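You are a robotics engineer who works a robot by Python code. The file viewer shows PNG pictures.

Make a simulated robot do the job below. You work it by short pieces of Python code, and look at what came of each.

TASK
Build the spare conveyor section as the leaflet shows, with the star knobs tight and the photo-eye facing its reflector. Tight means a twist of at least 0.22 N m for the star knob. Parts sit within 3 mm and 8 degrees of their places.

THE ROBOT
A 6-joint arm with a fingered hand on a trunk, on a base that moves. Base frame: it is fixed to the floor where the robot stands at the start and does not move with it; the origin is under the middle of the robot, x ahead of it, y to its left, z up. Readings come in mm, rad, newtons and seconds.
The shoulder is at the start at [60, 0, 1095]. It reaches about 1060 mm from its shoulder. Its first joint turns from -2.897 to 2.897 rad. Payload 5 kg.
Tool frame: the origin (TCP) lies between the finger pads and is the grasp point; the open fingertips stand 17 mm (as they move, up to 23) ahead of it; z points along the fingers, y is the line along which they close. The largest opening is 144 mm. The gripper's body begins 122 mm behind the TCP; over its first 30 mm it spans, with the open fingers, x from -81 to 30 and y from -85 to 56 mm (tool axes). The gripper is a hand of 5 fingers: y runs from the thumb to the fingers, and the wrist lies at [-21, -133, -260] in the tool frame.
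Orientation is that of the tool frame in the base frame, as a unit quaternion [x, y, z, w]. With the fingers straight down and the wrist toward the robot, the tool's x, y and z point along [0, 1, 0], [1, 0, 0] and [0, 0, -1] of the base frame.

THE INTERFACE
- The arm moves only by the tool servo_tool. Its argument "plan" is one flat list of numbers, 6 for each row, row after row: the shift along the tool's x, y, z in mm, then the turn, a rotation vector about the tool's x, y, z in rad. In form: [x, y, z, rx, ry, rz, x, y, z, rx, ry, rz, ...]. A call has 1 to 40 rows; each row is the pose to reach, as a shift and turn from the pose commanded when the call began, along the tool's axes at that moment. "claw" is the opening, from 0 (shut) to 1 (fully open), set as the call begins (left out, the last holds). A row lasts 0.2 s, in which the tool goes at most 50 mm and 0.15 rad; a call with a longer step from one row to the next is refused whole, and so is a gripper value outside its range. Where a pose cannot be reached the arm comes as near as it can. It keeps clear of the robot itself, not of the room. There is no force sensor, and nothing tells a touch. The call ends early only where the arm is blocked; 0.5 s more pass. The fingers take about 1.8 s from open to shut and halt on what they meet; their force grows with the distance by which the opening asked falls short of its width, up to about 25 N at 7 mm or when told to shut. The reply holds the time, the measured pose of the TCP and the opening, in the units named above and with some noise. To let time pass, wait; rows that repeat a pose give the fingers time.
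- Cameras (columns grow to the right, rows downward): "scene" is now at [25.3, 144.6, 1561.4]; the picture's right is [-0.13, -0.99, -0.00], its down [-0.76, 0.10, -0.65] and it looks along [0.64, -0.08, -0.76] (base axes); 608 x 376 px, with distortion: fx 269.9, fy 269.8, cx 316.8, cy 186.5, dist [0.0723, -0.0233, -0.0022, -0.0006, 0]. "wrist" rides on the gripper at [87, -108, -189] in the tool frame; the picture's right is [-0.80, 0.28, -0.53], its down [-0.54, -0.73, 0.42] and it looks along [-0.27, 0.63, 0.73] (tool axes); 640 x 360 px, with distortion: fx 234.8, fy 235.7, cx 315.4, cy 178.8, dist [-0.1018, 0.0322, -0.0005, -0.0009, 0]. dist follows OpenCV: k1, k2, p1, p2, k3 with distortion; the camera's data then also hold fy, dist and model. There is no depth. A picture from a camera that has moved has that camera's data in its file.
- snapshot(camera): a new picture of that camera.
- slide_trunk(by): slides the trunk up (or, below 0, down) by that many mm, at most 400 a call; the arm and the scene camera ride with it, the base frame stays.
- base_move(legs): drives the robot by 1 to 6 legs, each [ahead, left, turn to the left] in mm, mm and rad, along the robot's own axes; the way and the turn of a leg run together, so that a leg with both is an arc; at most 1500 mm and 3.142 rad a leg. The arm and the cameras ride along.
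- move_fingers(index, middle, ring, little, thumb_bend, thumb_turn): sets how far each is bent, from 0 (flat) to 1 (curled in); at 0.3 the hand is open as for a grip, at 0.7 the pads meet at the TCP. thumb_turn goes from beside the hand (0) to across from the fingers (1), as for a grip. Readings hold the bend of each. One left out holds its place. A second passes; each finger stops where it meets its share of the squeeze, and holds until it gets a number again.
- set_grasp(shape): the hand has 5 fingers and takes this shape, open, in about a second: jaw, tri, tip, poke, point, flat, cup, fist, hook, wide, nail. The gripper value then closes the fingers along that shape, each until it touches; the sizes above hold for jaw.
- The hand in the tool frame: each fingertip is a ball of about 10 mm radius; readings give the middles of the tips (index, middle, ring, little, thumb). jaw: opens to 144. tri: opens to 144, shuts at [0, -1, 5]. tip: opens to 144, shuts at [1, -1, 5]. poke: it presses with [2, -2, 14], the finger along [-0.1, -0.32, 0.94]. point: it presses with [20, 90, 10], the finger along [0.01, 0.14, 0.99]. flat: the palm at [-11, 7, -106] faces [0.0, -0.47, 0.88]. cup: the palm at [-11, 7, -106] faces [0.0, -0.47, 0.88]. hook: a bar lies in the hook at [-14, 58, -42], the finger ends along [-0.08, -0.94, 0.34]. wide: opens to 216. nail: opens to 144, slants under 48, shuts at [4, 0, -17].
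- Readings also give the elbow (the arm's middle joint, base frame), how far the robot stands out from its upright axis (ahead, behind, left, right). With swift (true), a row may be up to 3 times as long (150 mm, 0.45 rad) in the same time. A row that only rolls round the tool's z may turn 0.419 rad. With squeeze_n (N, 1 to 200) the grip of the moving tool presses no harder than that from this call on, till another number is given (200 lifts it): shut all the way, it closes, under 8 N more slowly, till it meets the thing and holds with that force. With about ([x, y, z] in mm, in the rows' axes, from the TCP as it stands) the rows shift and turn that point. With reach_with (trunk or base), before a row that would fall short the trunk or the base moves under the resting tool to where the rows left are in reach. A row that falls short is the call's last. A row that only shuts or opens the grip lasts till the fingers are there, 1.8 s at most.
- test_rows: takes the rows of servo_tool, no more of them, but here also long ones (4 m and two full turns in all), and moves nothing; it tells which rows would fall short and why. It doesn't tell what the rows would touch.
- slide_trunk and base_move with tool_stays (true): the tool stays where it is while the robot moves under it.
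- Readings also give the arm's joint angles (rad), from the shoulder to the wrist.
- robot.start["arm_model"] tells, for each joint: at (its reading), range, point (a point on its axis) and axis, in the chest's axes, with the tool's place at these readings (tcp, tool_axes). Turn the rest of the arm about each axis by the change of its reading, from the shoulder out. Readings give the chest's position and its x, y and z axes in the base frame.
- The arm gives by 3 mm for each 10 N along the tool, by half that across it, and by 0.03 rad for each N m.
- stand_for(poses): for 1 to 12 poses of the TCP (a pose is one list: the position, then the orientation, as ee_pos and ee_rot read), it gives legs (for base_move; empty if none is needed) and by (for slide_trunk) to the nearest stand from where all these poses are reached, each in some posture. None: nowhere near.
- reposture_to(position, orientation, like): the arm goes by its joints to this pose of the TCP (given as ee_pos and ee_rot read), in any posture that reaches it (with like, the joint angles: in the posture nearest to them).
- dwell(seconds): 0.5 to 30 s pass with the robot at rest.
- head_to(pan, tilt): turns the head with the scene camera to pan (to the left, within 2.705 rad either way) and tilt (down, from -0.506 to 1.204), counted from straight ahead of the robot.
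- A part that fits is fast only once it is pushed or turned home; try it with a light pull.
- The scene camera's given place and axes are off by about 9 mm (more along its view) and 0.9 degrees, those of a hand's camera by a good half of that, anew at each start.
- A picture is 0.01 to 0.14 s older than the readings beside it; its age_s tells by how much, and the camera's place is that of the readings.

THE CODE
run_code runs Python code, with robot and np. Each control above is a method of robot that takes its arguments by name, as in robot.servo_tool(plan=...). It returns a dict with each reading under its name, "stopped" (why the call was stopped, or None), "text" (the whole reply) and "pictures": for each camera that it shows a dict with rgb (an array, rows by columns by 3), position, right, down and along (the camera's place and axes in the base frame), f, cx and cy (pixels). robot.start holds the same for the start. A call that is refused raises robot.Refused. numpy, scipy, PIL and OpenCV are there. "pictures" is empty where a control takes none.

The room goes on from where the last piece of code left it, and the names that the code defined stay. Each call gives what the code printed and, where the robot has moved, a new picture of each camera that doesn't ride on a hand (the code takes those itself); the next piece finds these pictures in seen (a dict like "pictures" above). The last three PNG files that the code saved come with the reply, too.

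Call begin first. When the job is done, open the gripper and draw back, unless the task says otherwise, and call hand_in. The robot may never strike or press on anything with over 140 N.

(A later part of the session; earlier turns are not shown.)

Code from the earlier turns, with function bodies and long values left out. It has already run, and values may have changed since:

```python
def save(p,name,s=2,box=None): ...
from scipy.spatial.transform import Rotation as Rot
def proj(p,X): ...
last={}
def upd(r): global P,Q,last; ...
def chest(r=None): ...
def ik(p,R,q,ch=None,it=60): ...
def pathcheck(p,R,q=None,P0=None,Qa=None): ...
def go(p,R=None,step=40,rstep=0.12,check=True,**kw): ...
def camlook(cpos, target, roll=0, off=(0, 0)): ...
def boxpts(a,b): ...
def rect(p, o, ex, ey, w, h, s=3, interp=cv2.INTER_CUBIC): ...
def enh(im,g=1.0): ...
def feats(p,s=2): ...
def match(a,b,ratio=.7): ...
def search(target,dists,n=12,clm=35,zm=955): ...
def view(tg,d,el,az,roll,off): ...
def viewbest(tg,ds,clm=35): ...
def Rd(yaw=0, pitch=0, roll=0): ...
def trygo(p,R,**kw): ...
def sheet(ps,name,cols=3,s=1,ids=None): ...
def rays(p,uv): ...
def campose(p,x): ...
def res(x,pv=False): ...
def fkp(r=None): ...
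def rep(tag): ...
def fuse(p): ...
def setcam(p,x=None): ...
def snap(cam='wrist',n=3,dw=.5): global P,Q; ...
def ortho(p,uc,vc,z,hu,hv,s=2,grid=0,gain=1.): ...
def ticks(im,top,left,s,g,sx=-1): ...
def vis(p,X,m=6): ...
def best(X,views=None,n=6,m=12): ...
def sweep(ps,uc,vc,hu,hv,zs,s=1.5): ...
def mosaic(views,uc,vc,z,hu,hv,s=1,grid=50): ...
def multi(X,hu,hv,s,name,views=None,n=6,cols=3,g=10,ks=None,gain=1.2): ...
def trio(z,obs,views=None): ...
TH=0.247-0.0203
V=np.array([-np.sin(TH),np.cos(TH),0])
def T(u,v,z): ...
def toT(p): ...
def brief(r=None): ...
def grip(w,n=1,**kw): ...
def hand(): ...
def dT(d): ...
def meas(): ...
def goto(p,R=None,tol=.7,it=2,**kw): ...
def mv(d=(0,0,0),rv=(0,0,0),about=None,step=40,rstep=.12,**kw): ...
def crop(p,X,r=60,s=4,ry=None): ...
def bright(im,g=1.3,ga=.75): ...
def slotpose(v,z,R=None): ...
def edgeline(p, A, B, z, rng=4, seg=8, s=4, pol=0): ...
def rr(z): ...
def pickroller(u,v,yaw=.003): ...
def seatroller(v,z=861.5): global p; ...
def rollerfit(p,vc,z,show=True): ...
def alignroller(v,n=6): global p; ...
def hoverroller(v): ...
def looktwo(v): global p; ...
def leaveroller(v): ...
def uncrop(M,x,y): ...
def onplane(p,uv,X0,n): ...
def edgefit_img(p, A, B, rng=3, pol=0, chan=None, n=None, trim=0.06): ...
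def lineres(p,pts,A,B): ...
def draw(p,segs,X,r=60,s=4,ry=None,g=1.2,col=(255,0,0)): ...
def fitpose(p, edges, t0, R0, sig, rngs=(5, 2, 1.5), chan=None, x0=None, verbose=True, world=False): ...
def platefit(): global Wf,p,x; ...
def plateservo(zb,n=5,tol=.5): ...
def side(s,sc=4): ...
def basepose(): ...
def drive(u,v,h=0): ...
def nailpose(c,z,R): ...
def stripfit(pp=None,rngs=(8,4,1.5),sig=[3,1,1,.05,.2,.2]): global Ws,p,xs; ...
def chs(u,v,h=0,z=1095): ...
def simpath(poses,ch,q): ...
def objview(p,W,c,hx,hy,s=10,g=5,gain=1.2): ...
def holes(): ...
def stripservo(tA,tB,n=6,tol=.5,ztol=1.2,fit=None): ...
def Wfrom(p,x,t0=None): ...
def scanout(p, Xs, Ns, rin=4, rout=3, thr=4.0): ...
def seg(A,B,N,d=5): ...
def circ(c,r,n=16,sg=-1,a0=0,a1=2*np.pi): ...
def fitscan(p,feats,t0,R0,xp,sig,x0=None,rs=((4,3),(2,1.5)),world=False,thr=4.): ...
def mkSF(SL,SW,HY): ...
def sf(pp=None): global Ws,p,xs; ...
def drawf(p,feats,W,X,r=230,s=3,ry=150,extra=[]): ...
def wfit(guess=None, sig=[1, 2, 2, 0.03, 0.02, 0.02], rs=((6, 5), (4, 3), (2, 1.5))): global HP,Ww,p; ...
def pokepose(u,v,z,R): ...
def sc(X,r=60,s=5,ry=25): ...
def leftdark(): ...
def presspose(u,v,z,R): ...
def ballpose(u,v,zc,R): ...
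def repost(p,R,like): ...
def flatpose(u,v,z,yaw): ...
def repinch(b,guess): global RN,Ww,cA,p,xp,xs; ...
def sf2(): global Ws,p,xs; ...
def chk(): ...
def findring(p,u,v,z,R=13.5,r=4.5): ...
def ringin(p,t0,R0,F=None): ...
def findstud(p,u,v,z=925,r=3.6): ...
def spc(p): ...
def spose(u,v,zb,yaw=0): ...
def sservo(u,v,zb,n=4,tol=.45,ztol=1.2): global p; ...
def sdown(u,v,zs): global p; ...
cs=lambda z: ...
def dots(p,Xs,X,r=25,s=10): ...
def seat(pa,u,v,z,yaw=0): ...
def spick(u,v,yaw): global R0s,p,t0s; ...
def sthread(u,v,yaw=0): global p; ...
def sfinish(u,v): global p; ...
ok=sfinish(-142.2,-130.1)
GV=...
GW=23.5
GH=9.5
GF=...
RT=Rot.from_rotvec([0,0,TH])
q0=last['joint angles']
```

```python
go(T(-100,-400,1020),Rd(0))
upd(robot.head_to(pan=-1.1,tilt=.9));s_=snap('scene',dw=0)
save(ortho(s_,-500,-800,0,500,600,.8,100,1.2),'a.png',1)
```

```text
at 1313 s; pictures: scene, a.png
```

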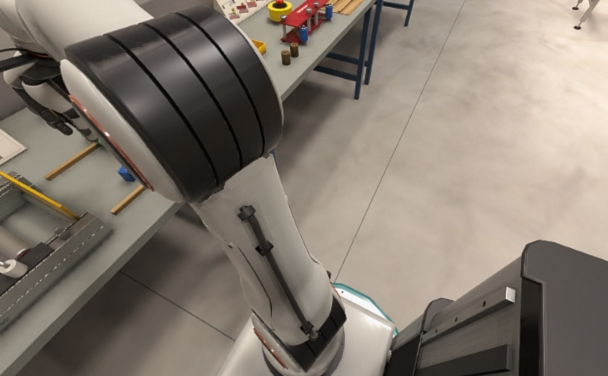

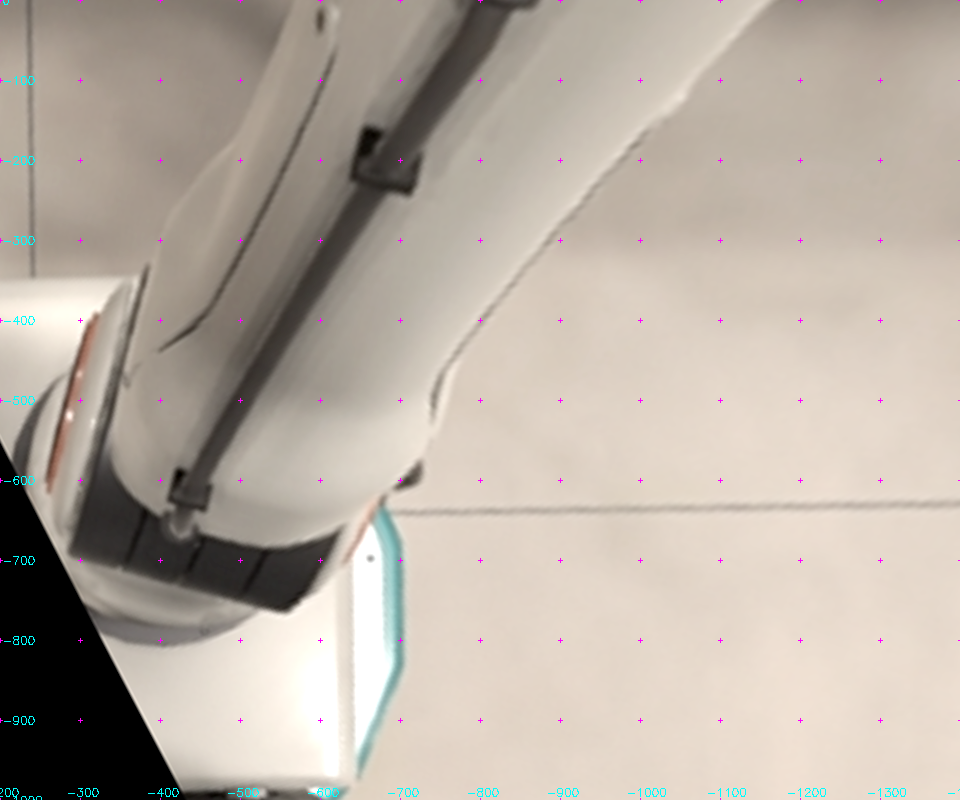

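```python
upd(robot.head_to(pan=0.25,tilt=.75))
drive(-650,-560,0)
grip(56,2)
Rg=Rd(np.pi/2+.0055)
go(T(16,-500,1000),Rd(0));go(T(15.6,-501.1,960),Rg)
go(T(15.6,-501.1,865),Rg)
p=snap()
def gworld(p,c,yaw=.0055):
    x,W,info,mad=fitscan(p,GF,T(*c,828.7),RT,[0,0,0,0,0,yaw],[3,3,.5,.002,.002,.02],world=True)
    print(toT(W([0,0,0])),(x[3:]*1e3),info,round(mad,2),'TCP',toT(p['P']));return x,W
gworld(p,(15.6,-501.1));save(bright(p['rgb']),'a.png');hand()
```

```text
base [-644.248, -562.287, 0.013] None
[  15.8 -500.2  829.4] [-0.  -1.   4.2] [(31, -0.0), (34, -0.0), (7, -0.1), (7, -0.0), 0, (12, -0.1)] 0.07 TCP [  15.  -501.7  866.6]
tri 52.4 [0.55, 0.54, 0.95, 0.96, 0.55, 1.0] [[12.5, 38.1, 6.0], [-13.3, 37.7, 5.7], [-35.5, -10.1, -79.3], [-52.9, -12.0, -88.3], [0.2, -39.4, 4.5]]
at 1325 s; pictures: scene, a.png
```

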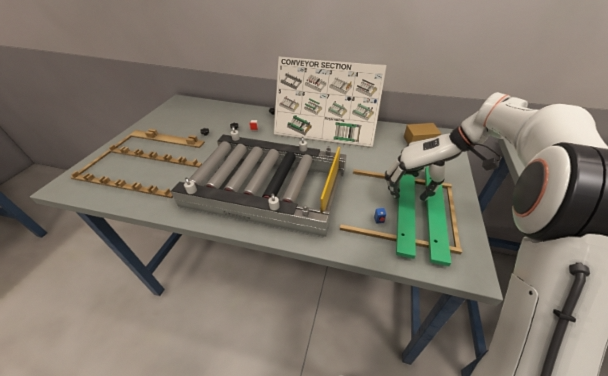

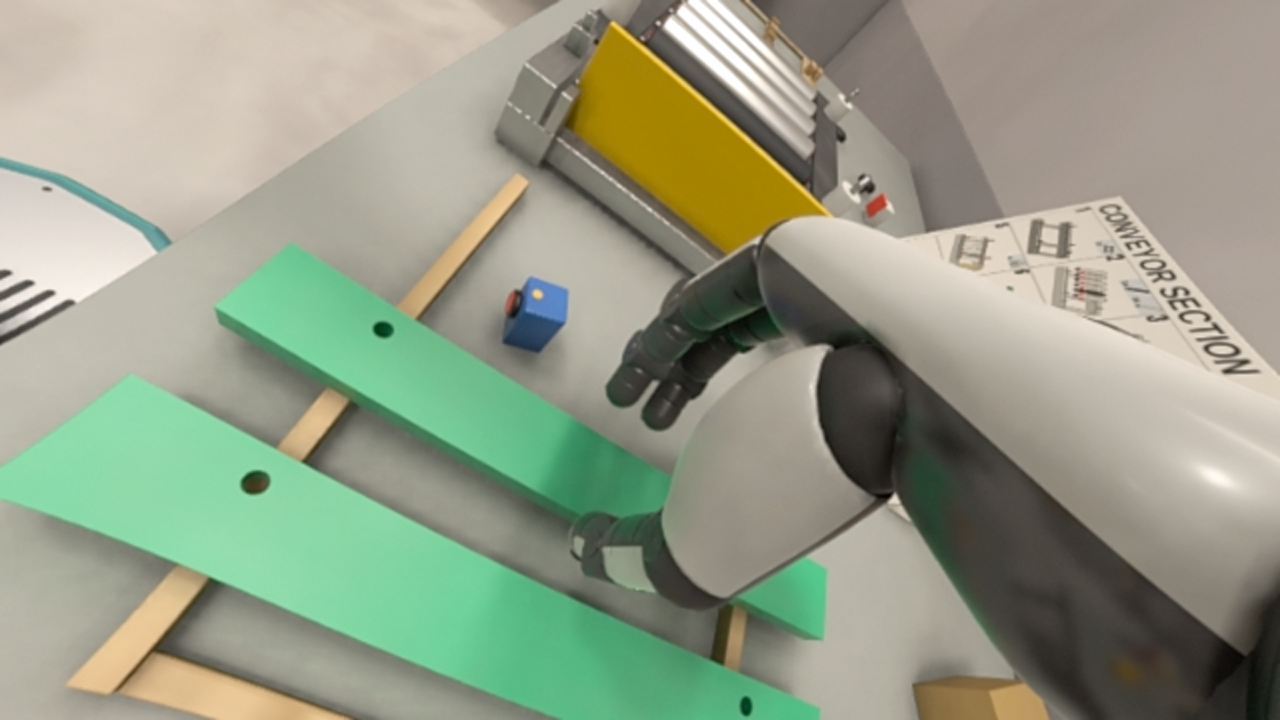

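```python
x,W=gworld(p,(15.6,-501.1))
c=toT(W([0,0,0]))
for th in (10,12,14,16):
    o=scanout(p,W(seg((-180,-GW,-th),(-20,-GW,-th),(0,-1,0))[0]),np.tile(-V,(32,1)),2,2,3)
    if len(o):
        X=W(seg((-180,-GW,-th),(-20,-GW,-th),(0,-1,0))[0])[o[:,0].astype(int)]
        print(th,len(o),np.median(((proj(p,X)-o[:,1:3])*o[:,3:5]).sum(1)))
save(draw(p,[(W([-190,-GW,-th]),W([0,-GW,-th])) for th in (0,12,16)],W([-130,-GW,0]),60,8,40),'a.png',1)
```

```text
[  15.8 -500.2  829.4] [-0.  -1.   4.2] [(31, -0.0), (34, -0.0), (7, -0.1), (7, -0.0), 0, (12, -0.1)] 0.07 TCP [  15.  -501.7  866.6]
12 1 -1.271042117848981
14 30 -0.49332480737938483
16 30 0.2133806720375963
at 1325 s; pictures: a.png
```

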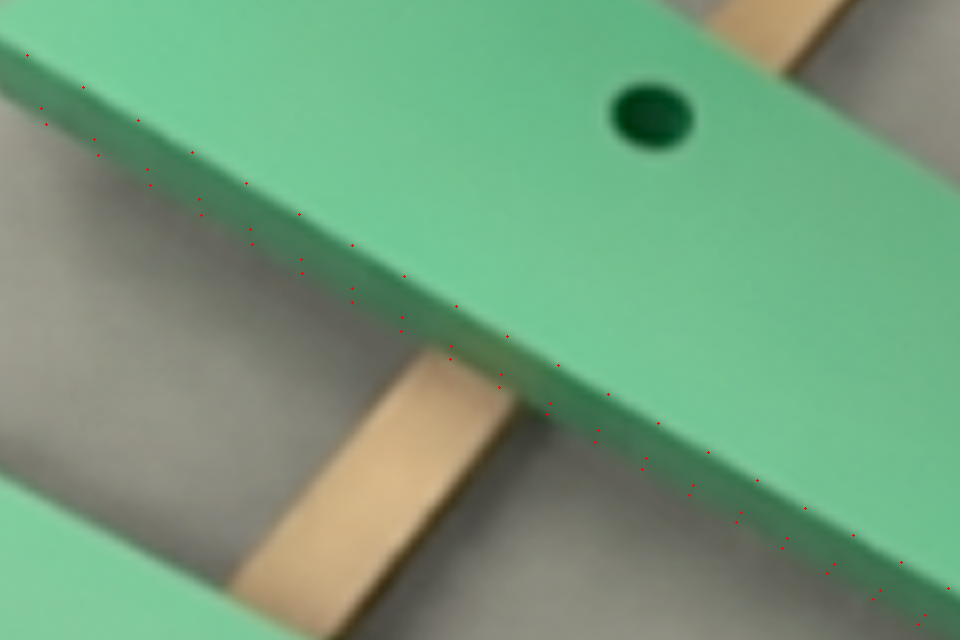

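```python
GT=15.5
go(T(15.7,-500.7,845),Rg,step=10);meas()
go(T(15.7,-500.7,826),Rg,step=5);p=snap();x,W=gworld(p,(15.6,-501.1))
e=toT(W([0,0,-2.5]))-toT(P);print(e)
if np.abs(e).max()>1: mv(e*.8,step=2);p=snap();x,W=gworld(p,(15.6,-501.1))
grip(46,2);hand();grip(36,3);upd(robot.dwell(seconds=1.5));hand()
pa=snap();x,W=gworld(pa,(15.6,-501.1))
RG0=Rot.from_rotvec([0,np.pi,0]);tg0=pa['Q'].inv().apply(W([0,0,0])-pa['P']);print(tg0)
mv((0,0,12),step=3);p=snap();hand()
save(bright(p['rgb']),'a.png')
```

```text
[  15.1 -500.8  829.2] [ 0.4 -0.9  4.1] [(31, -0.0), (38, -0.1), (7, 0.0), (7, 0.0), (9, -0.1), (12, -0.1)] 0.08 TCP [  15.5 -500.3  824.9]
[-0.4 -0.5  1.7]
[  15.7 -501.   829. ] [-0.  -1.2  4.6] [(29, -0.0), (37, -0.0), (7, 0.0), (7, 0.0), (9, -0.2), (12, -0.1)] 0.1 TCP [  16.  -500.5  825.8]
tri 45.6 [0.57, 0.57, 0.95, 0.96, 0.57, 1.0] [[12.3, 33.0, 5.4], [-12.1, 33.2, 5.9], [-35.5, -10.1, -79.3], [-52.0, -11.1, -88.3], [0.5, -33.7, 3.7]]
tri 41.1 [0.58, 0.58, 1.0, 1.0, 0.59, 1.0] [[12.0, 30.9, 5.0], [-12.2, 31.6, 5.2], [-34.6, -6.8, -93.1], [-51.5, -7.9, -100.7], [-0.6, -31.4, 3.2]]
[  15.8 -500.5  829.4] [ 0.4 -1.2  5.4] [(29, -0.0), (37, -0.1), (7, -0.0), (7, 0.0), (10, -0.0), (12, -0.1)] 0.09 TCP [  16.2 -501.2  825.9]
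[ 0.4  0.7 -3.4]
tri 41.1 [0.58, 0.58, 1.0, 1.0, 0.59, 1.0] [[12.0, 30.9, 5.0], [-12.2, 31.6, 5.2], [-34.6, -6.8, -93.1], [-51.5, -7.9, -100.7], [-0.6, -31.4, 3.2]]
at 1335 s; pictures: scene, a.png
```

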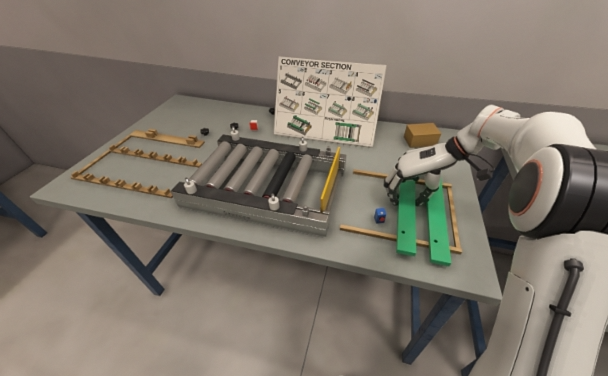

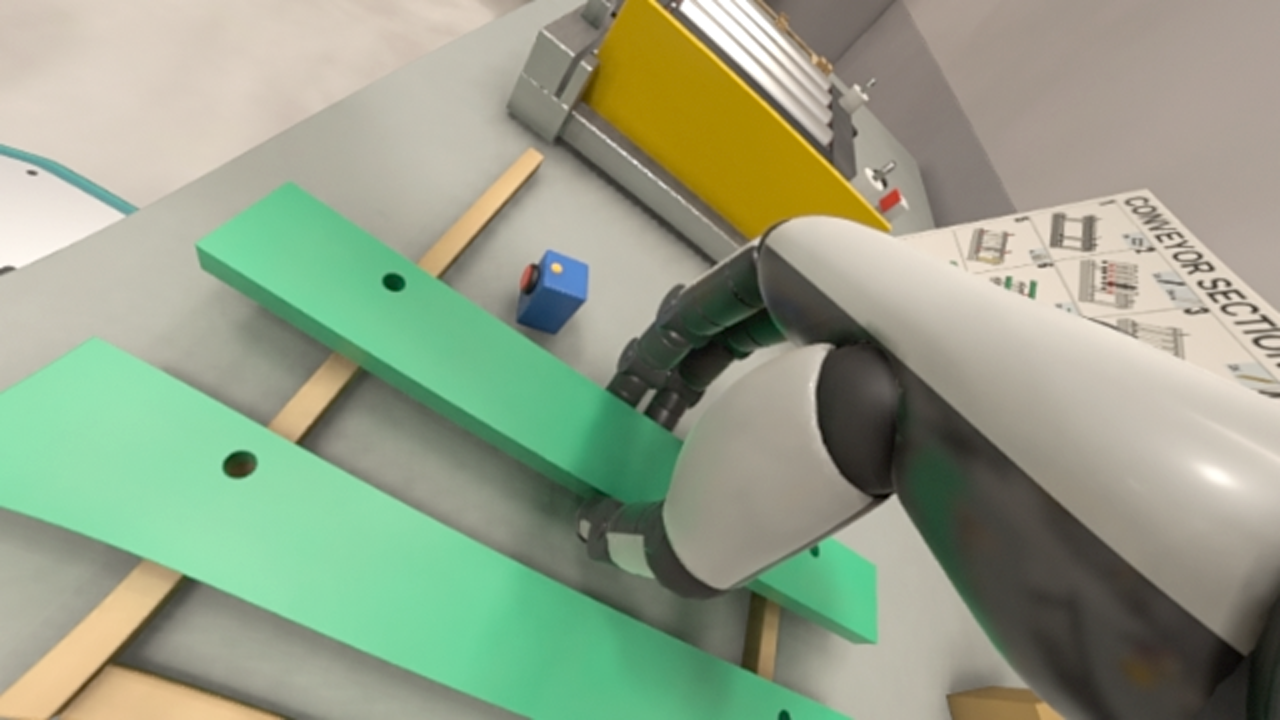

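```python
def mkGF(sg):
    # sg=+1: guide x = -tool x (camera on the -x side). frame is always: x=-tool x, y=tool y, z up ; holes at y=GHY
    return [seg((-184,GW,0),(-15,GW,0),(0,1,0),6),seg((-184,-GW,0),(-20,-GW,0),(0,-1,0),6),seg((150,GW,0),(184,GW,0),(0,1,0),4),seg((115,-GW,0),(184,-GW,0),(0,-1,0),5),
        seg((190,-18,0),(190,18,0),(1,0,0),4),seg((-190,-18,0),(-190,18,0),(-1,0,0),4),circ((130,sg*GH,0),4.7,12),circ((-130,sg*GH,0),4.7,12)]
GFh=mkGF(1);GHY=GH;xg=np.zeros(6)
def gholes(): return toT(Wg([[-130,GHY,-GT],[130,GHY,-GT]]))
def gf(wide=False):
    global p,xg,Wg
    p=snap()
    x_,W_,info,mad=fitscan(p,GFh,tg0,RG0,np.zeros(6),[2,1,.8,.03,.1,.05],x0=xg,rs=((8,7),(4,3),(2,1.5)) if wide else ((4,3),(2,1.5)))
    n=sum(i[0] for i in info if i)
    if mad>.25 or n<60: raise RuntimeError('bad fit %s %s %s'%(x_,info,mad))
    xg,Wg=x_,W_;h=gholes();print('inhand',xg[:3],xg[3:]*1e3,'holes',h.ravel(),n,round(mad,2),last['width']);return h
gf(True)
go(T(16,-500,1000),Rg,step=20);gf(True)
go(T(16,-480,1000),Rd(0),rstep=.08);gf(True)
drive(-644,-40,0)
gf(True);upd(robot.head_to(pan=0.0,tilt=.7));drive(-560,-20,0);gf(True);brief()
```

```text
inhand [-0.  -0.1 -0.1] [-3.7  0.9 -4.6] holes [-115.2 -489.9  824.8  144.8 -489.1  824.9] 114 0.07 41.1
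inhand [-0.1 -0.1  0. ] [-6.4 -1.3 -6.1] holes [-113.9 -490.2  986.   146.1 -491.4  986.8] 110 0.06 41.1
inhand [-0.1 -0.4 -0.2] [ -8.   11.  -21.6] holes [  29.9 -350.9  989.9   23.8 -610.8  988.4] 109 0.05 41.0
base [-643.828, -39.915, 0.015] None
inhand [ 0.  -0.3 -0.3] [ 1.7 11.2 -9.1] holes [ 27.2 172.2 991.5  25.  -87.8 989. ] 103 0.09 41.1
base [-562.76, -19.925, 0.015] None
inhand [ 0.2 -0.4 -0.3] [-6.1 13.  -8.8] holes [109.3 191.7 990.8 107.  -68.3 987.8] 113 0.06 41.1
t 1350.4 T [  98.4   61.4 1001.7] w 41.1 q [-0.11, 0.07, 0.0, 1.74, -0.33, 0.8, -0.01]
at 1350 s; pictures: scene
```

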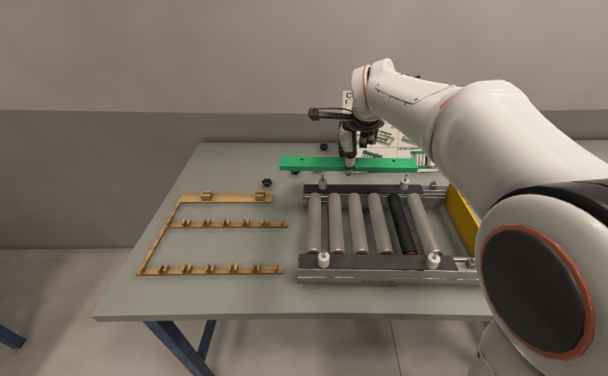

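```python
FL=(141.7,129.7);FR=(141.4,-130.1);NL=(-141.8,129.7);NR=(-142.2,-130.1)
h=gholes();mv((141.5-h[:,0].mean(),-.2-h[:,1].mean(),0),step=15)
stripservo((*FL,945),(*FR,945),n=2,fit=gf)
ok=stripservo((*FL,929.5),(*FR,929.5),n=6,tol=.55,fit=gf);print(ok)
def gchk(): sheet([objview(p,Wg,(-130,GHY,0),15,15),objview(p,Wg,(130,GHY,0),15,15),bright(crop(p,Wg([-130,0,-20]),50,3)[0]),bright(crop(p,Wg([130,0,-20]),50,3)[0])],'a.png',4)
gchk();brief()
```

```text
inhand [ 0.2 -0.8 -0.6] [ 4.7 -3.  -2.6] holes [ 141.2  129.3  987.   140.7 -130.7  988.2] 105 0.08 40.7
inhand [-0.1 -0.6 -0.6] [-1.6 -2.8 -7.7] holes [ 143.5  129.8  946.7  141.6 -130.2  947.6] 114 0.05 40.4
inhand [-0.1 -0.7 -0.6] [-1.5 -3.  -7.7] holes [ 143.1  129.1  945.1  140.9 -130.9  946.3] 114 0.05 40.4
inhand [-0.1 -0.7 -0.6] [-1.9 -2.9 -7.7] holes [ 143.   129.1  945.   140.8 -130.8  946.3] 114 0.05 40.4
inhand [-0.1 -0.6 -0.6] [-1.5 -3.4 -8. ] holes [ 141.1  130.1  929.9  141.8 -129.9  929.5] 113 0.05 40.4
inhand [-0.1 -0.6 -0.6] [-2.  -3.1 -8. ] holes [ 141.1  130.1  930.1  141.8 -129.9  929.6] 114 0.05 40.4
inhand [-0.1 -0.6 -0.6] [-2.  -3.2 -8.1] holes [ 141.6  129.2  927.8  141.9 -130.7  927.3] 114 0.04 40.4
inhand [-0.1 -0.6 -0.6] [-2.3 -3.2 -8.1] holes [ 140.4  130.8  931.1  141.  -129.2  930.5] 114 0.05 40.4
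inhand [-0.1 -0.6 -0.6] [-1.9 -3.1 -8.3] holes [ 142.7  131.3  929.8  140.9 -128.7  929.5] 113 0.05 40.4
inhand [-0.1 -0.6 -0.6] [-2.2 -2.9 -8.3] holes [ 141.   129.5  929.5  140.8 -130.5  929.3] 114 0.05 40.4
False
t 1362.4 T [131.4  -0.9 942.1] w 40.4 q [0.02, 0.18, 0.0, 1.75, -0.14, 0.65, -0.2]
at 1362 s; pictures: scene, a.png
```

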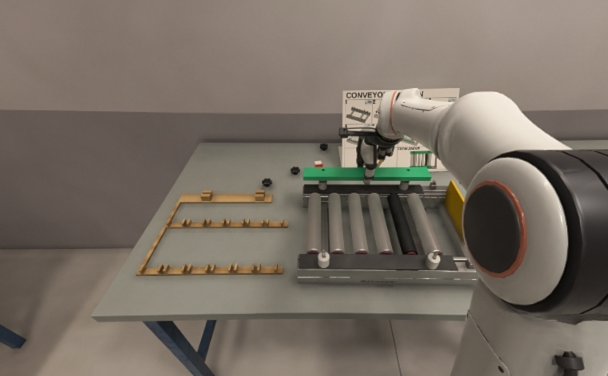

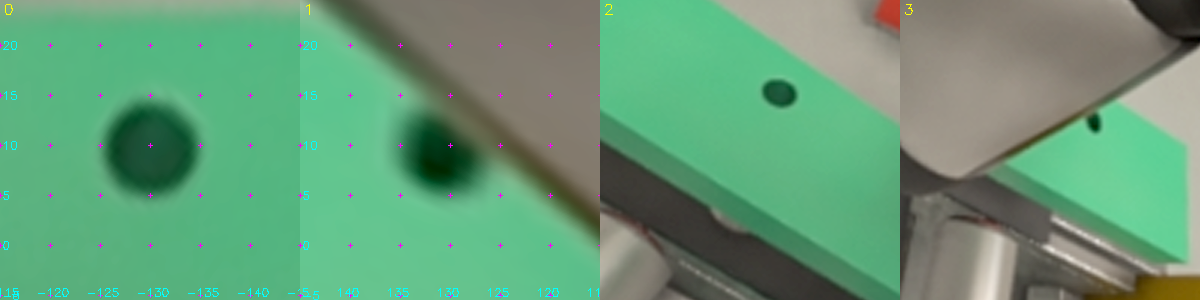

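```python
mv((.55,.25,-8),step=1.5);gf(True);gchk()
```

```text
inhand [ 0.1 -0.5 -0.7] [-7.3 14.4 -4.5] holes [ 140.9  128.5  923.7  141.5 -131.5  919. ] 115 0.06 41.0
at 1364 s; pictures: scene, a.png
```

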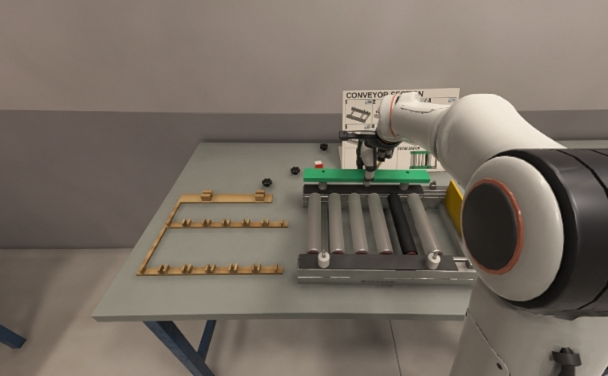

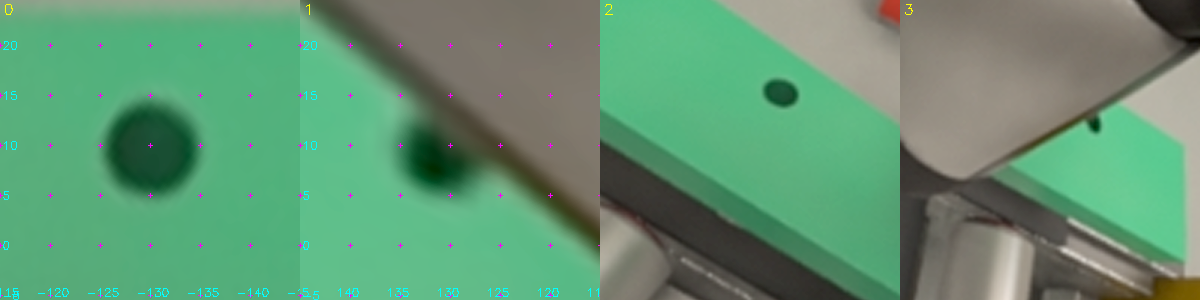

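```python
h=gholes()
mv((0,1.1,0),(0,0,-.003),about=T(*h[1]),step=.6);gf(True)
```

```text
inhand [ 0.3 -0.7 -0.6] [-0.2 23.9 -2.4] holes [ 141.6  129.2  925.1  142.7 -130.7  918.1] 115 0.05 40.5
at 1366 s; pictures: scene
```

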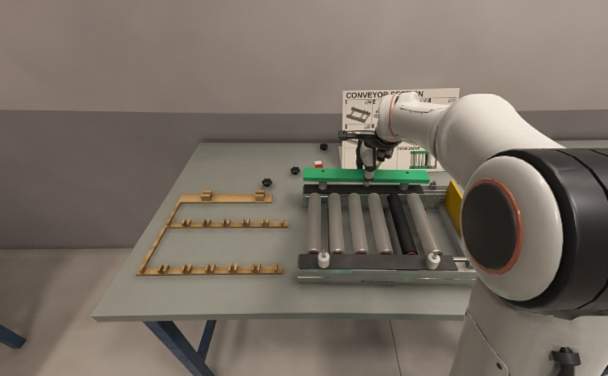

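```python
h=gholes()
mv((0,.9,0),(0,0,-.003),about=T(*h[1]),step=.5);gf(True)
save(sc(T(141,0,915),90,6,30),'a.png',1)
```

```text
inhand [ 0.4 -0.9 -0.7] [  2.7  15.9 -10.1] holes [ 142.9  130.7  923.   142.2 -129.3  917.9] 113 0.06 40.5
at 1367 s; pictures: scene, a.png
```

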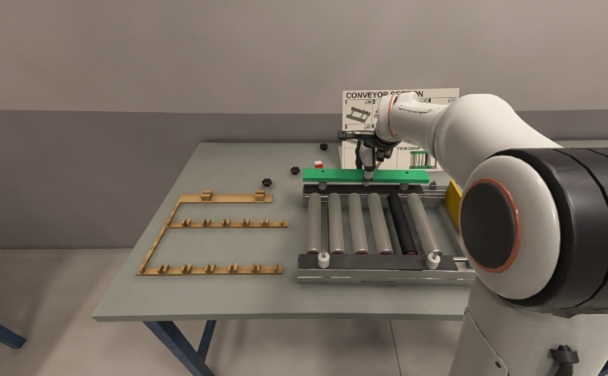

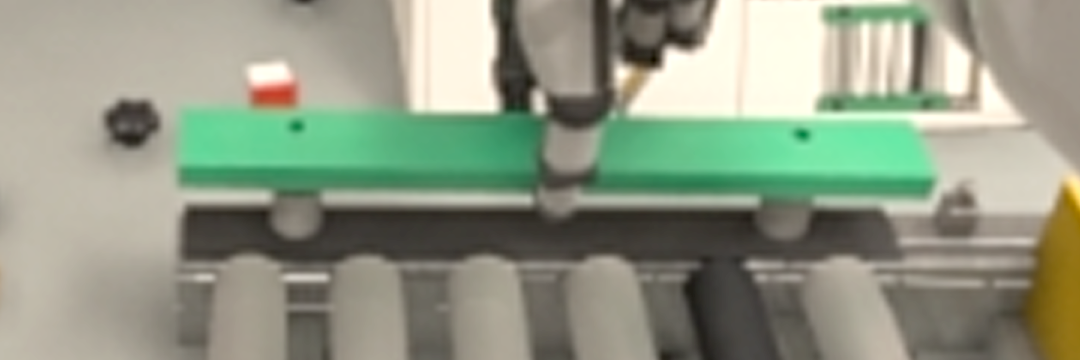

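```python
h=gholes()
mv((-.5,-.6,-1),(-.015,0,.002),about=T(*h[1]),step=.5,rstep=.005);gf(True)
```

```text
inhand [ 0.2 -0.5 -0.8] [-1.8 16.7 -7.2] holes [ 142.9  129.7  918.   141.4 -130.3  917.7] 115 0.05 40.1
at 1370 s; pictures: scene
```

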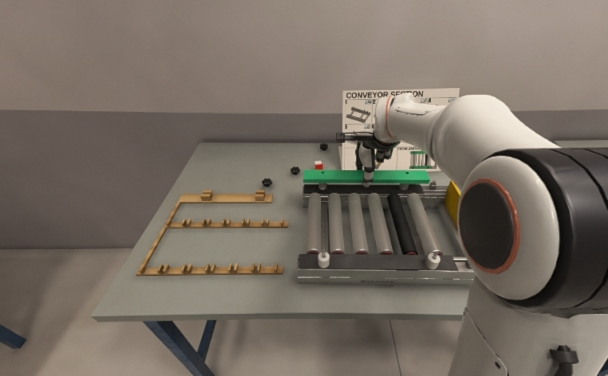

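```python
def gdown(A,B,zs):
    for z in zs:
        h=gholes();tA=np.array([*A,z]);tB=np.array([*B,z])
        d0=h[1]-h[0];d1=tB-tA;rv=np.cross(d0,d1)/260/260
        e=(tA+tB)/2-h.mean(0);e[:2]*=.6
        mv(e,rv*.6,about=T(*h.mean(0)),step=2,rstep=.005);h=gf(True)
        if abs(h[0,2]-h[1,2])>7: print('tilt');return False
    return True
print(gdown(FL,FR,(911,904,899)));gchk()
```

```text
inhand [-0.  -0.8 -0.8] [-0.3 18.6 -3.1] holes [ 142.2  130.6  911.9  141.4 -129.4  911. ] 112 0.04 39.9
inhand [ 0.2 -0.9 -0.6] [-2.5 18.7 -5.7] holes [ 141.   130.7  904.3  141.9 -129.3  903.5] 102 0.05 39.9
inhand [ 0.  -0.8 -0.4] [-0.6 15.6 -9.9] holes [ 140.7  129.7  903.3  141.  -130.3  903.2] 104 0.04 40.0
True
at 1374 s; pictures: scene, a.png
```

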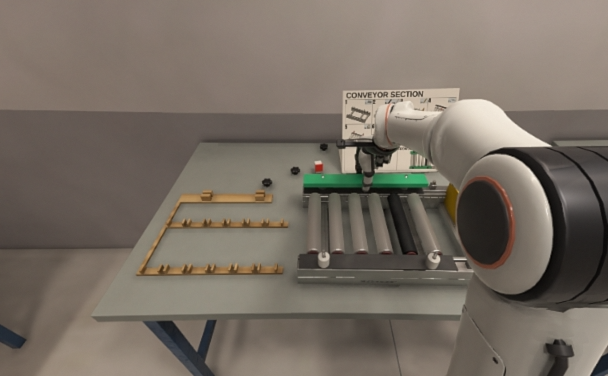

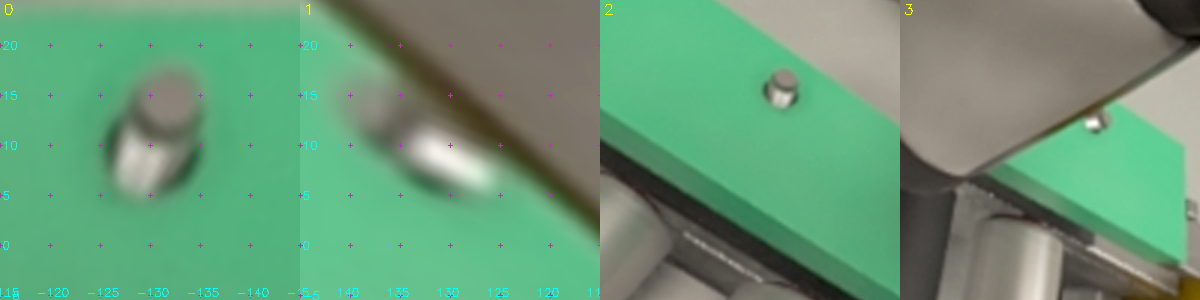

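```python
grip(60,3);mv((0,0,70),step=15)
p=snap();VS=[p]
for X in [(160,-150,990),(100,100,990)]:
    if trygo(T(*X),Rd(0)): VS.append(snap())
def gplaced(p,u,yaw,z=917):
    x,W,info,mad=fitscan(p,GF[:4],T(u,0,z),Rot.from_rotvec([0,0,TH+yaw]),np.zeros(6),[3,3,3,.03,.02,.02],world=True,rs=((5,4),(2,1.5)))
    print(toT(W([0,0,0])),(x[3:]*1e3),toT(W([[130,GH,0],[-130,GH,0]])).ravel(),info,round(mad,2));return W
for v_ in VS: gplaced(v_,132,-np.pi/2)
sheet([ortho(v_,132,0,917,45,210,3,10,1.1) for v_ in VS],'a.png',1)
```

```text
[132.3  -0.  918.1] [-2.5  2.4  1.4] [ 141.9 -130.   917.8  141.6  130.   918.4] [(32, 0.0), (34, 0.0), (7, 0.0), (7, -0.0)] 0.05
[132.5   3.4 917.4] [6.5 0.4 1.3] [ 142.1 -126.6  917.4  141.8  133.4  917.5] [(40, -0.0), (35, -0.0), (2, 0.0), 0] 0.06
[130.7  -0.3 918.7] [-13.    4.7   3.8] [ 140.7 -130.3  917.9  139.7  129.7  919.1] [(25, -0.0), (31, -0.0), (7, 0.0), (7, -0.0)] 0.05
at 1383 s; pictures: scene, a.png
```

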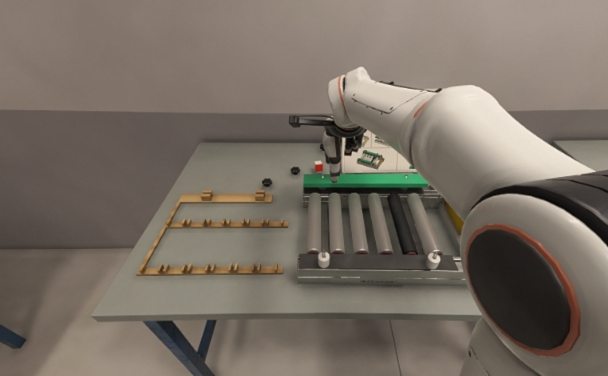

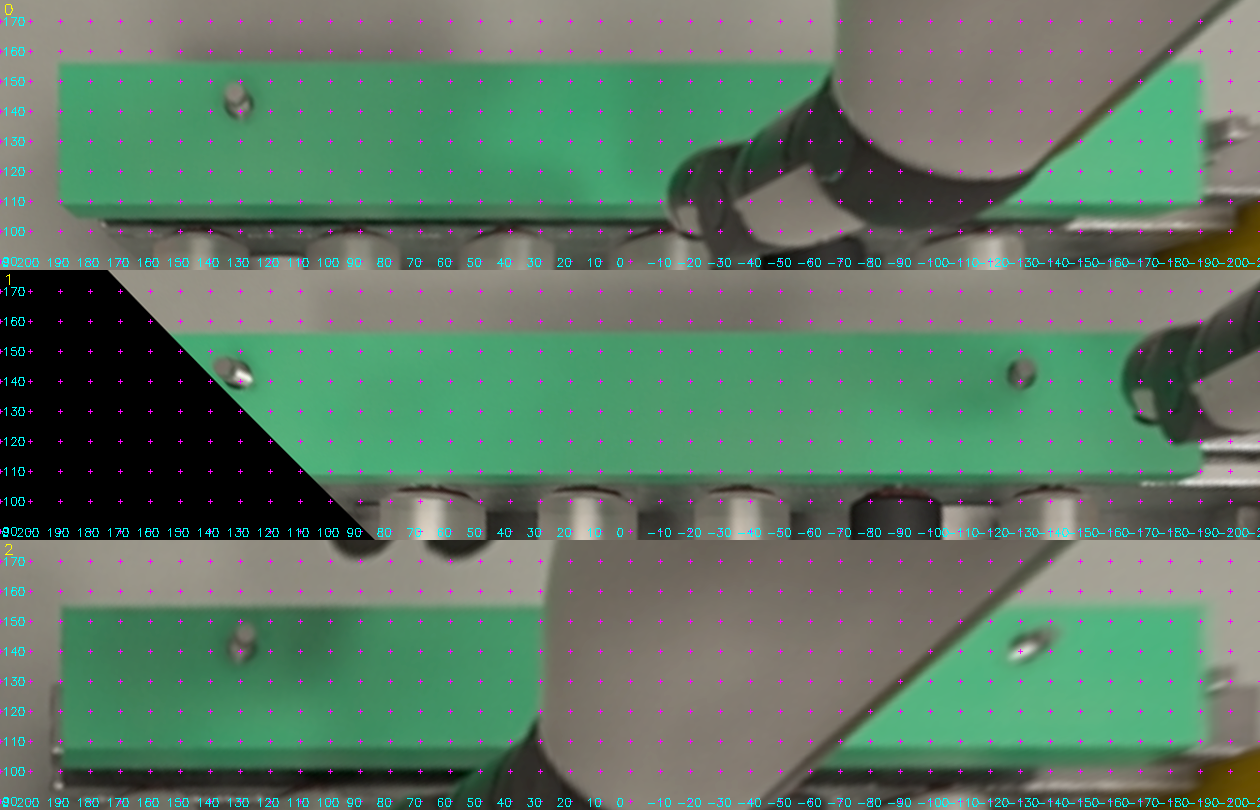

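```python
go(T(60,0,1020),Rd(0))
drive(-650,-20,0);drive(-650,-540,0);upd(robot.head_to(pan=0.25,tilt=.75))
grip(55,2)
Rg=Rd(-np.pi/2+.006)
go(T(16,-570,1000),Rd(0));go(T(16,-585,960),Rg)
go(T(16,-585,865),Rg)
p=snap();x,W=gworld(p,(16,-586),.006);save(bright(p['rgb']),'a.png');hand()
```

```text
base [-649.691, -20.398, 0.015] None
base [-650.855, -529.975, 0.009] None
[  16.  -586.1  829.7] [-0.1  0.7  5.7] [(32, -0.1), (28, -0.1), (7, -0.0), (7, 0.0), (12, -0.1), (8, -0.1)] 0.08 TCP [  12.5 -584.9  864. ]
tri 52.8 [0.54, 0.55, 0.95, 0.96, 0.56, 1.0] [[11.9, 38.5, 6.0], [-11.3, 37.3, 6.0], [-34.8, -9.7, -77.9], [-52.0, -11.5, -87.6], [0.5, -39.5, 4.9]]
at 1396 s; pictures: scene, a.png
```

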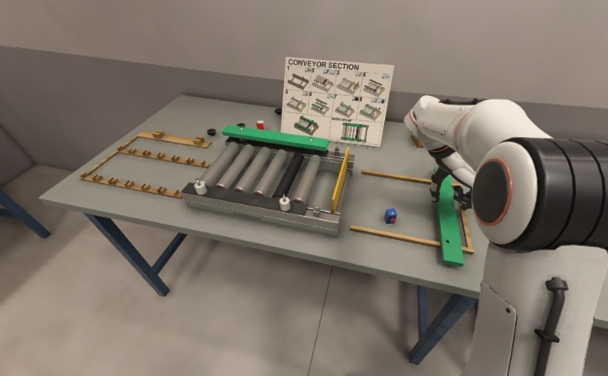

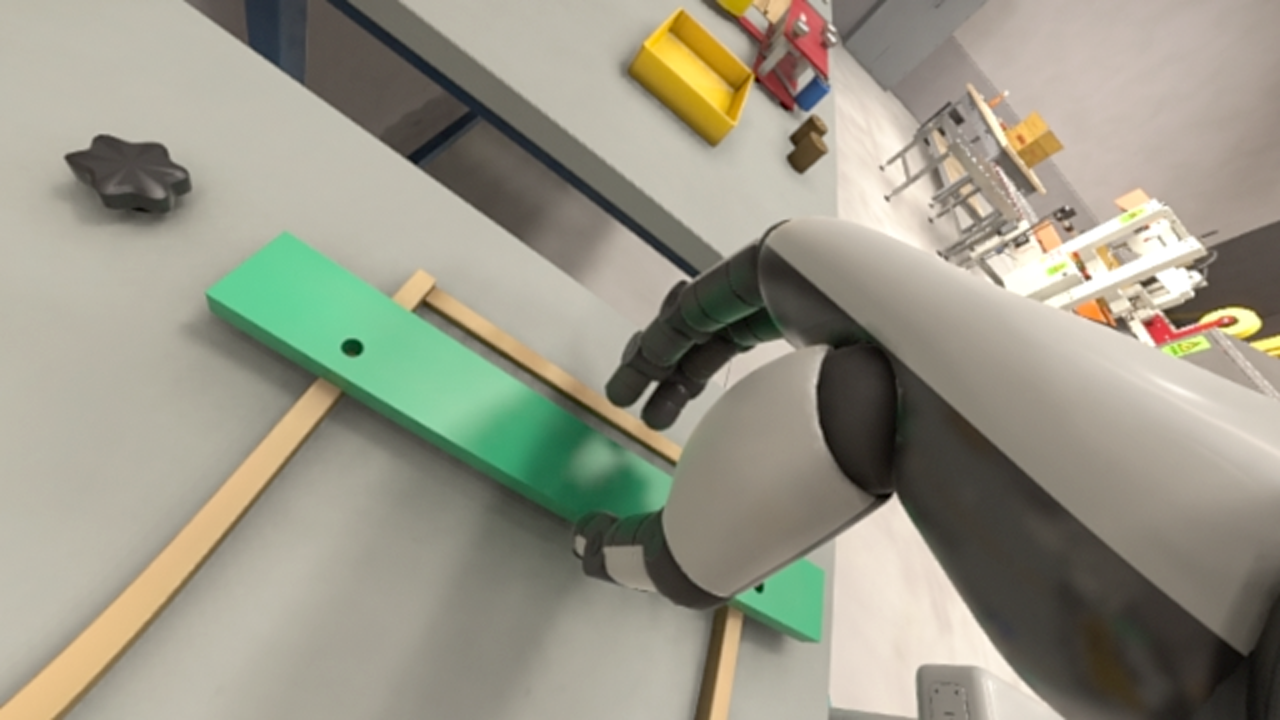

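```python
go(T(16,-585.3,845),Rg,step=10);meas()
go(T(16,-585.5,826.5),Rg,step=5);p=snap();x,W=gworld(p,(16,-586),.006)
e=toT(W([0,0,-2.8]))-toT(P);print(e)
if np.abs(e).max()>1: mv(e*.8,step=2);p=snap();x,W=gworld(p,(16,-586),.006)
grip(46,2);hand();grip(36,3);upd(robot.dwell(seconds=1.5));hand()
pa=snap();x,W=gworld(pa,(16,-586),.006)
tg0=pa['Q'].inv().apply(W([0,0,0])-pa['P']);print(tg0)
GFh=mkGF(-1);GHY=-GH;xg=np.zeros(6)
mv((0,0,12),step=3);gf(True);hand()
save(bright(p['rgb']),'a.png')
```

```text
[  15.4 -586.4  829.4] [-0.1  1.1  3.7] [(34, -0.0), (28, -0.1), (7, 0.0), 0, (12, -0.1), (12, -0.3)] 0.08 TCP [  17.7 -585.8  828. ]
[-2.3 -0.5 -1.3]
[  15.2 -586.3  828.8] [-0.3  1.1  4.7] [(36, -0.0), (28, -0.1), (7, 0.0), 0, (12, -0.2), (12, -0.3)] 0.11 TCP [  15.4 -587.2  827.1]
tri 44.7 [0.57, 0.58, 1.0, 1.0, 0.58, 1.0] [[13.0, 31.7, 6.3], [-11.8, 33.3, 5.1], [-34.6, -9.1, -87.7], [-52.0, -9.2, -96.3], [0.1, -33.4, 4.3]]
tri 42.3 [0.58, 0.58, 1.0, 1.0, 0.58, 1.0] [[11.7, 31.2, 5.7], [-11.7, 30.4, 4.8], [-35.9, -6.1, -93.1], [-52.6, -6.5, -99.5], [0.5, -30.7, 5.1]]
[  16.1 -588.2  828.5] [-0.3 -0.1  0.6] [(34, -0.0), (26, -0.1), (6, 0.0), 0, (12, -0.1), (11, -0.3)] 0.09 TCP [  16.  -587.4  826.6]
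[ 0.1  0.8 -1.9]
inhand [ 0.1 -0.1 -0.1] [-8.8 -2.   3. ] holes [ 145.8 -576.4  825.1 -114.2 -578.   824.8] 106 0.07 42.3
tri 42.3 [0.58, 0.58, 1.0, 1.0, 0.58, 1.0] [[11.7, 31.2, 5.7], [-11.7, 30.4, 4.8], [-35.9, -6.1, -93.1], [-52.6, -6.5, -99.5], [0.5, -30.7, 5.1]]
at 1406 s; pictures: scene, a.png
```

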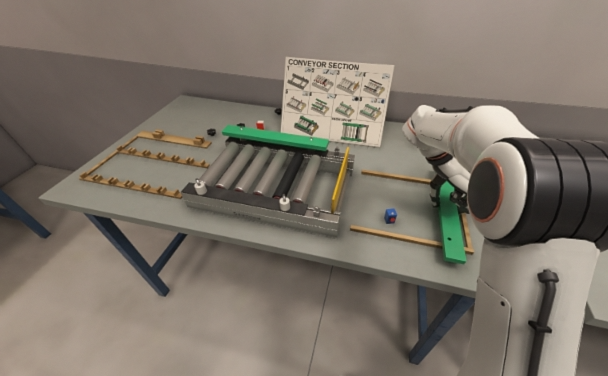

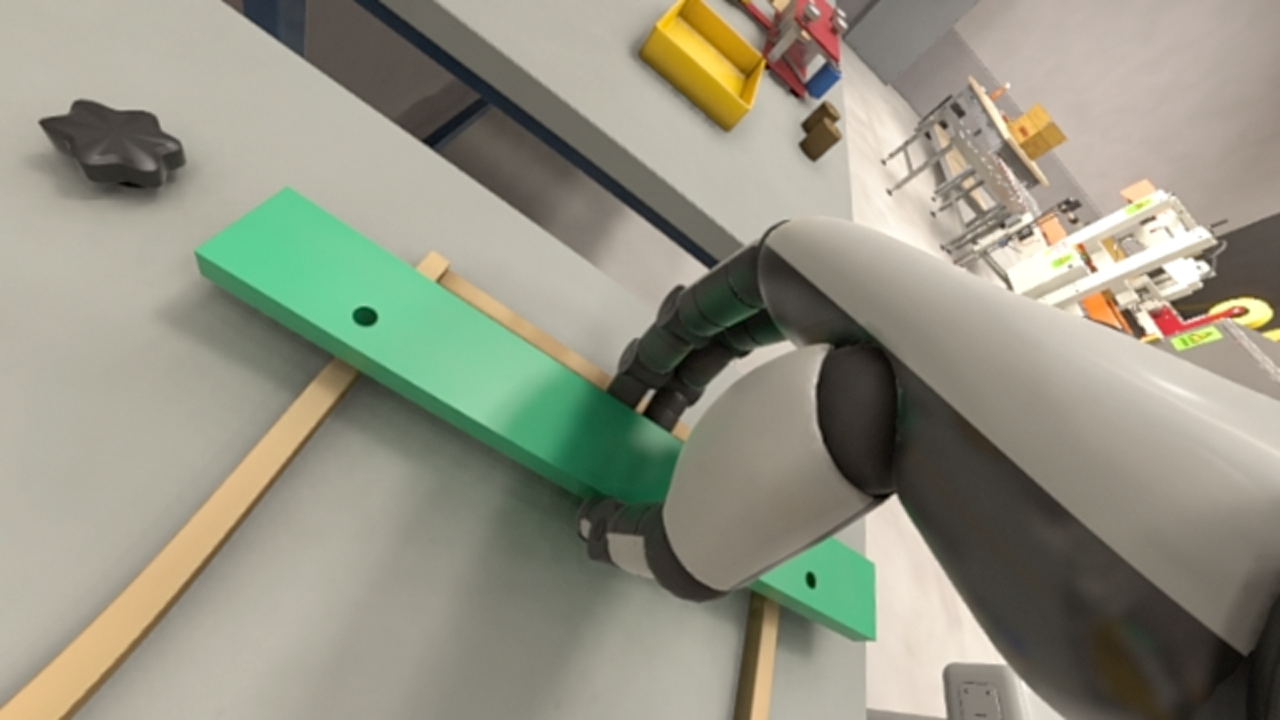

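```python
KV4=[pa,p]
go(T(16,-586,1000),Rg,step=20);gf(True)
go(T(40,-540,1000),Rd(0),rstep=.08);gf(True)
drive(-840,0,0);upd(robot.head_to(pan=0.0,tilt=.7));gf(True)
h=gholes();mv((-142-h[:,0].mean(),-.2-h[:,1].mean(),0),step=15)
stripservo((*NL,945),(*NR,945),n=2,fit=gf)
ok=stripservo((*NL,930),(*NR,930),n=6,tol=.7,fit=gf);print(ok)
gchk();brief()
```

```text
inhand [ 0.1 -0.2 -0.2] [-4.5  4.7 -4.5] holes [ 145.9 -577.2  989.2 -114.1 -578.4  987.8] 99 0.06 41.4
inhand [ 0.4 -0.3 -0.3] [-18.    7.3   6.8] holes [  30.7 -409.3  984.9   32.2 -669.3  983.7] 110 0.05 41.1
base [-843.949, -0.322, 0.018] None
inhand [ 0.  -0.7 -0.5] [-0.7 -3.1 -4.1] holes [-162.3  127.5  982.8 -161.3 -132.5  984.3] 113 0.08 41.0
inhand [ 0.2 -0.6 -0.4] [-3.8 -0.5 11.3] holes [-145.4  128.7  982.4 -140.5 -131.2  983. ] 110 0.09 41.3
inhand [-0.1 -0.5 -0.4] [-3.8 -0.4  2.9] holes [-140.4  130.7  945.4 -142.3 -129.3  946.2] 93 0.11 41.1
inhand [ 0.  -0.4 -0.4] [-3.4 -1.5 -3.8] holes [-140.1  129.3  943.7 -143.7 -130.7  945.1] 101 0.07 41.6
inhand [ 0.  -0.4 -0.4] [-2.4 -1.9 -4. ] holes [-140.   129.3  943.7 -143.7 -130.6  945.2] 102 0.07 41.6
inhand [ 0.  -0.4 -0.4] [-0.2 -1.9 -4. ] holes [-142.8  130.3  931.  -142.5 -129.7  930.4] 105 0.09 41.6
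inhand [-0.  -0.4 -0.4] [ 0.  -2.8 -4.2] holes [-140.6  131.6  930.6 -140.5 -128.4  930. ] 105 0.08 41.6
inhand [-0.  -0.4 -0.4] [-0.7 -2.8 -4.2] holes [-143.   128.9  931.5 -142.9 -131.1  930.9] 106 0.09 41.6
inhand [ 0.  -0.4 -0.4] [-1.7 -2.4 -4.1] holes [-140.4  129.8  930.3 -142.7 -130.2  929.6] 103 0.08 41.6
inhand [ 0.  -0.4 -0.4] [-1.4 -2.1 -4. ] holes [-141.8  130.2  930.1 -141.6 -129.8  929.6] 102 0.07 41.6
True
t 1429.2 T [-132.6    0.1  943.9] w 41.6 q [0.06, 0.23, 0.0, 1.69, -0.11, 0.67, -0.26]
at 1429 s; pictures: scene, a.png
```

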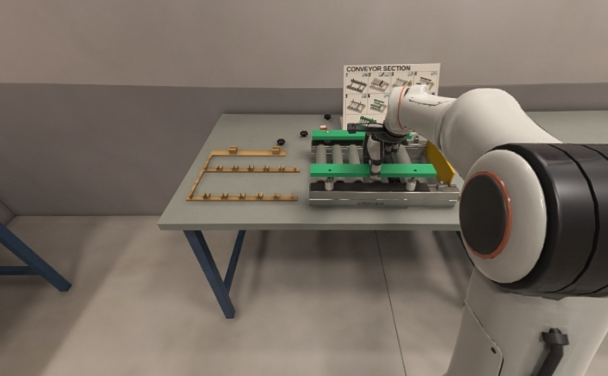

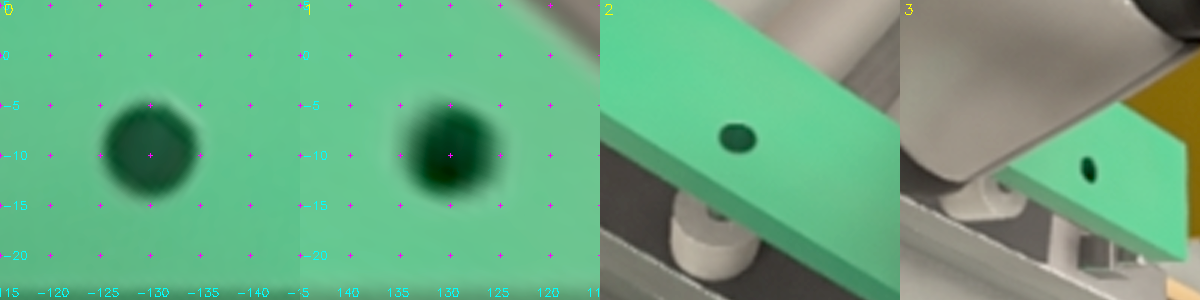

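```python
mv((-.3,-.3,-9),step=1.5);gf(True)
```

```text
inhand [-0.3 -0.4 -0.3] [ -4.3 -30.3   6.4] holes [-142.6  129.4  918.6 -139.9 -130.5  925.6] 105 0.08 41.4
at 1431 s; pictures: scene
```

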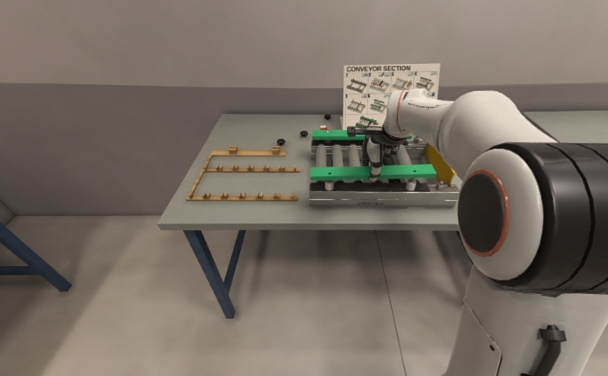

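```python
h=gholes()
mv((0,.2,0),(0,0,-.008),about=T(*h[0]),step=.5,rstep=.002);gf(True)
```

```text
inhand [-0.  -0.5 -0.6] [ 0.7 -7.2  2.8] holes [-143.3  130.5  921.4 -143.6 -129.5  922.5] 97 0.07 41.0
at 1434 s; pictures: scene
```

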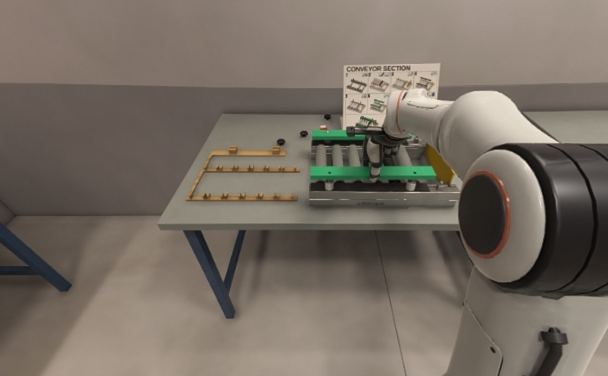

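```python
ok=gdown(NL,NR,(916,909,903,899.5));gchk()
if ok and abs(gholes()[:,2].mean()-902)<2.5:
    grip(60,3);mv((0,0,70),step=15)
    p=snap();VS=[p]
    for X in [(-110,-150,990),(-170,60,990)]:
        if trygo(T(*X),Rd(0)): VS.append(snap())
    for v_ in VS: gplaced(v_,-132.5,np.pi/2)
    sheet([ortho(v_,-132,0,917.5,45,210,3,10,1.1) for v_ in VS],'b.png',1)
```

```text
inhand [ 0.  -0.5 -0.6] [ 2.9 -7.3  3.6] holes [-141.8  129.3  914.5 -141.9 -130.7  915.7] 105 0.09 41.0
inhand [-0.2 -0.4 -0.7] [ 3.  -8.   2.9] holes [-143.   130.1  909.1 -143.5 -129.9  908.7] 110 0.06 41.4
inhand [-0.3 -0.7 -0.5] [  1.5 -14.    1.5] holes [-141.8  130.3  902.3 -142.6 -129.7  903.7] 92 0.05 41.1
inhand [-0.1 -0.7 -0.2] [ -0.8 -12.5   2.7] holes [-142.1  129.9  902.5 -142.7 -130.1  903.3] 98 0.08 41.1
[-131.8    0.   918.3] [-3.7  6.7 -4. ] [-140.7  130.   917.4 -141.8 -129.9  919.2] [(31, 0.0), (31, 0.0), (7, -0.0), (4, -0.0)] 0.07
[-131.8    0.1  917.3] [-3.5  2.9 -1.7] [-141.1  130.1  916.9 -141.5 -129.9  917.6] [(35, -0.0), (37, -0.0), 0, (3, 0.1)] 0.05
[-132.5    0.2  918.4] [ 0.7  1.8 -2.3] [-141.7  130.2  918.2 -142.3 -129.8  918.7] [(31, 0.0), (25, 0.0), (7, -0.0), (3, -0.0)] 0.05
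at 1447 s; pictures: scene, a.png, b.png
```

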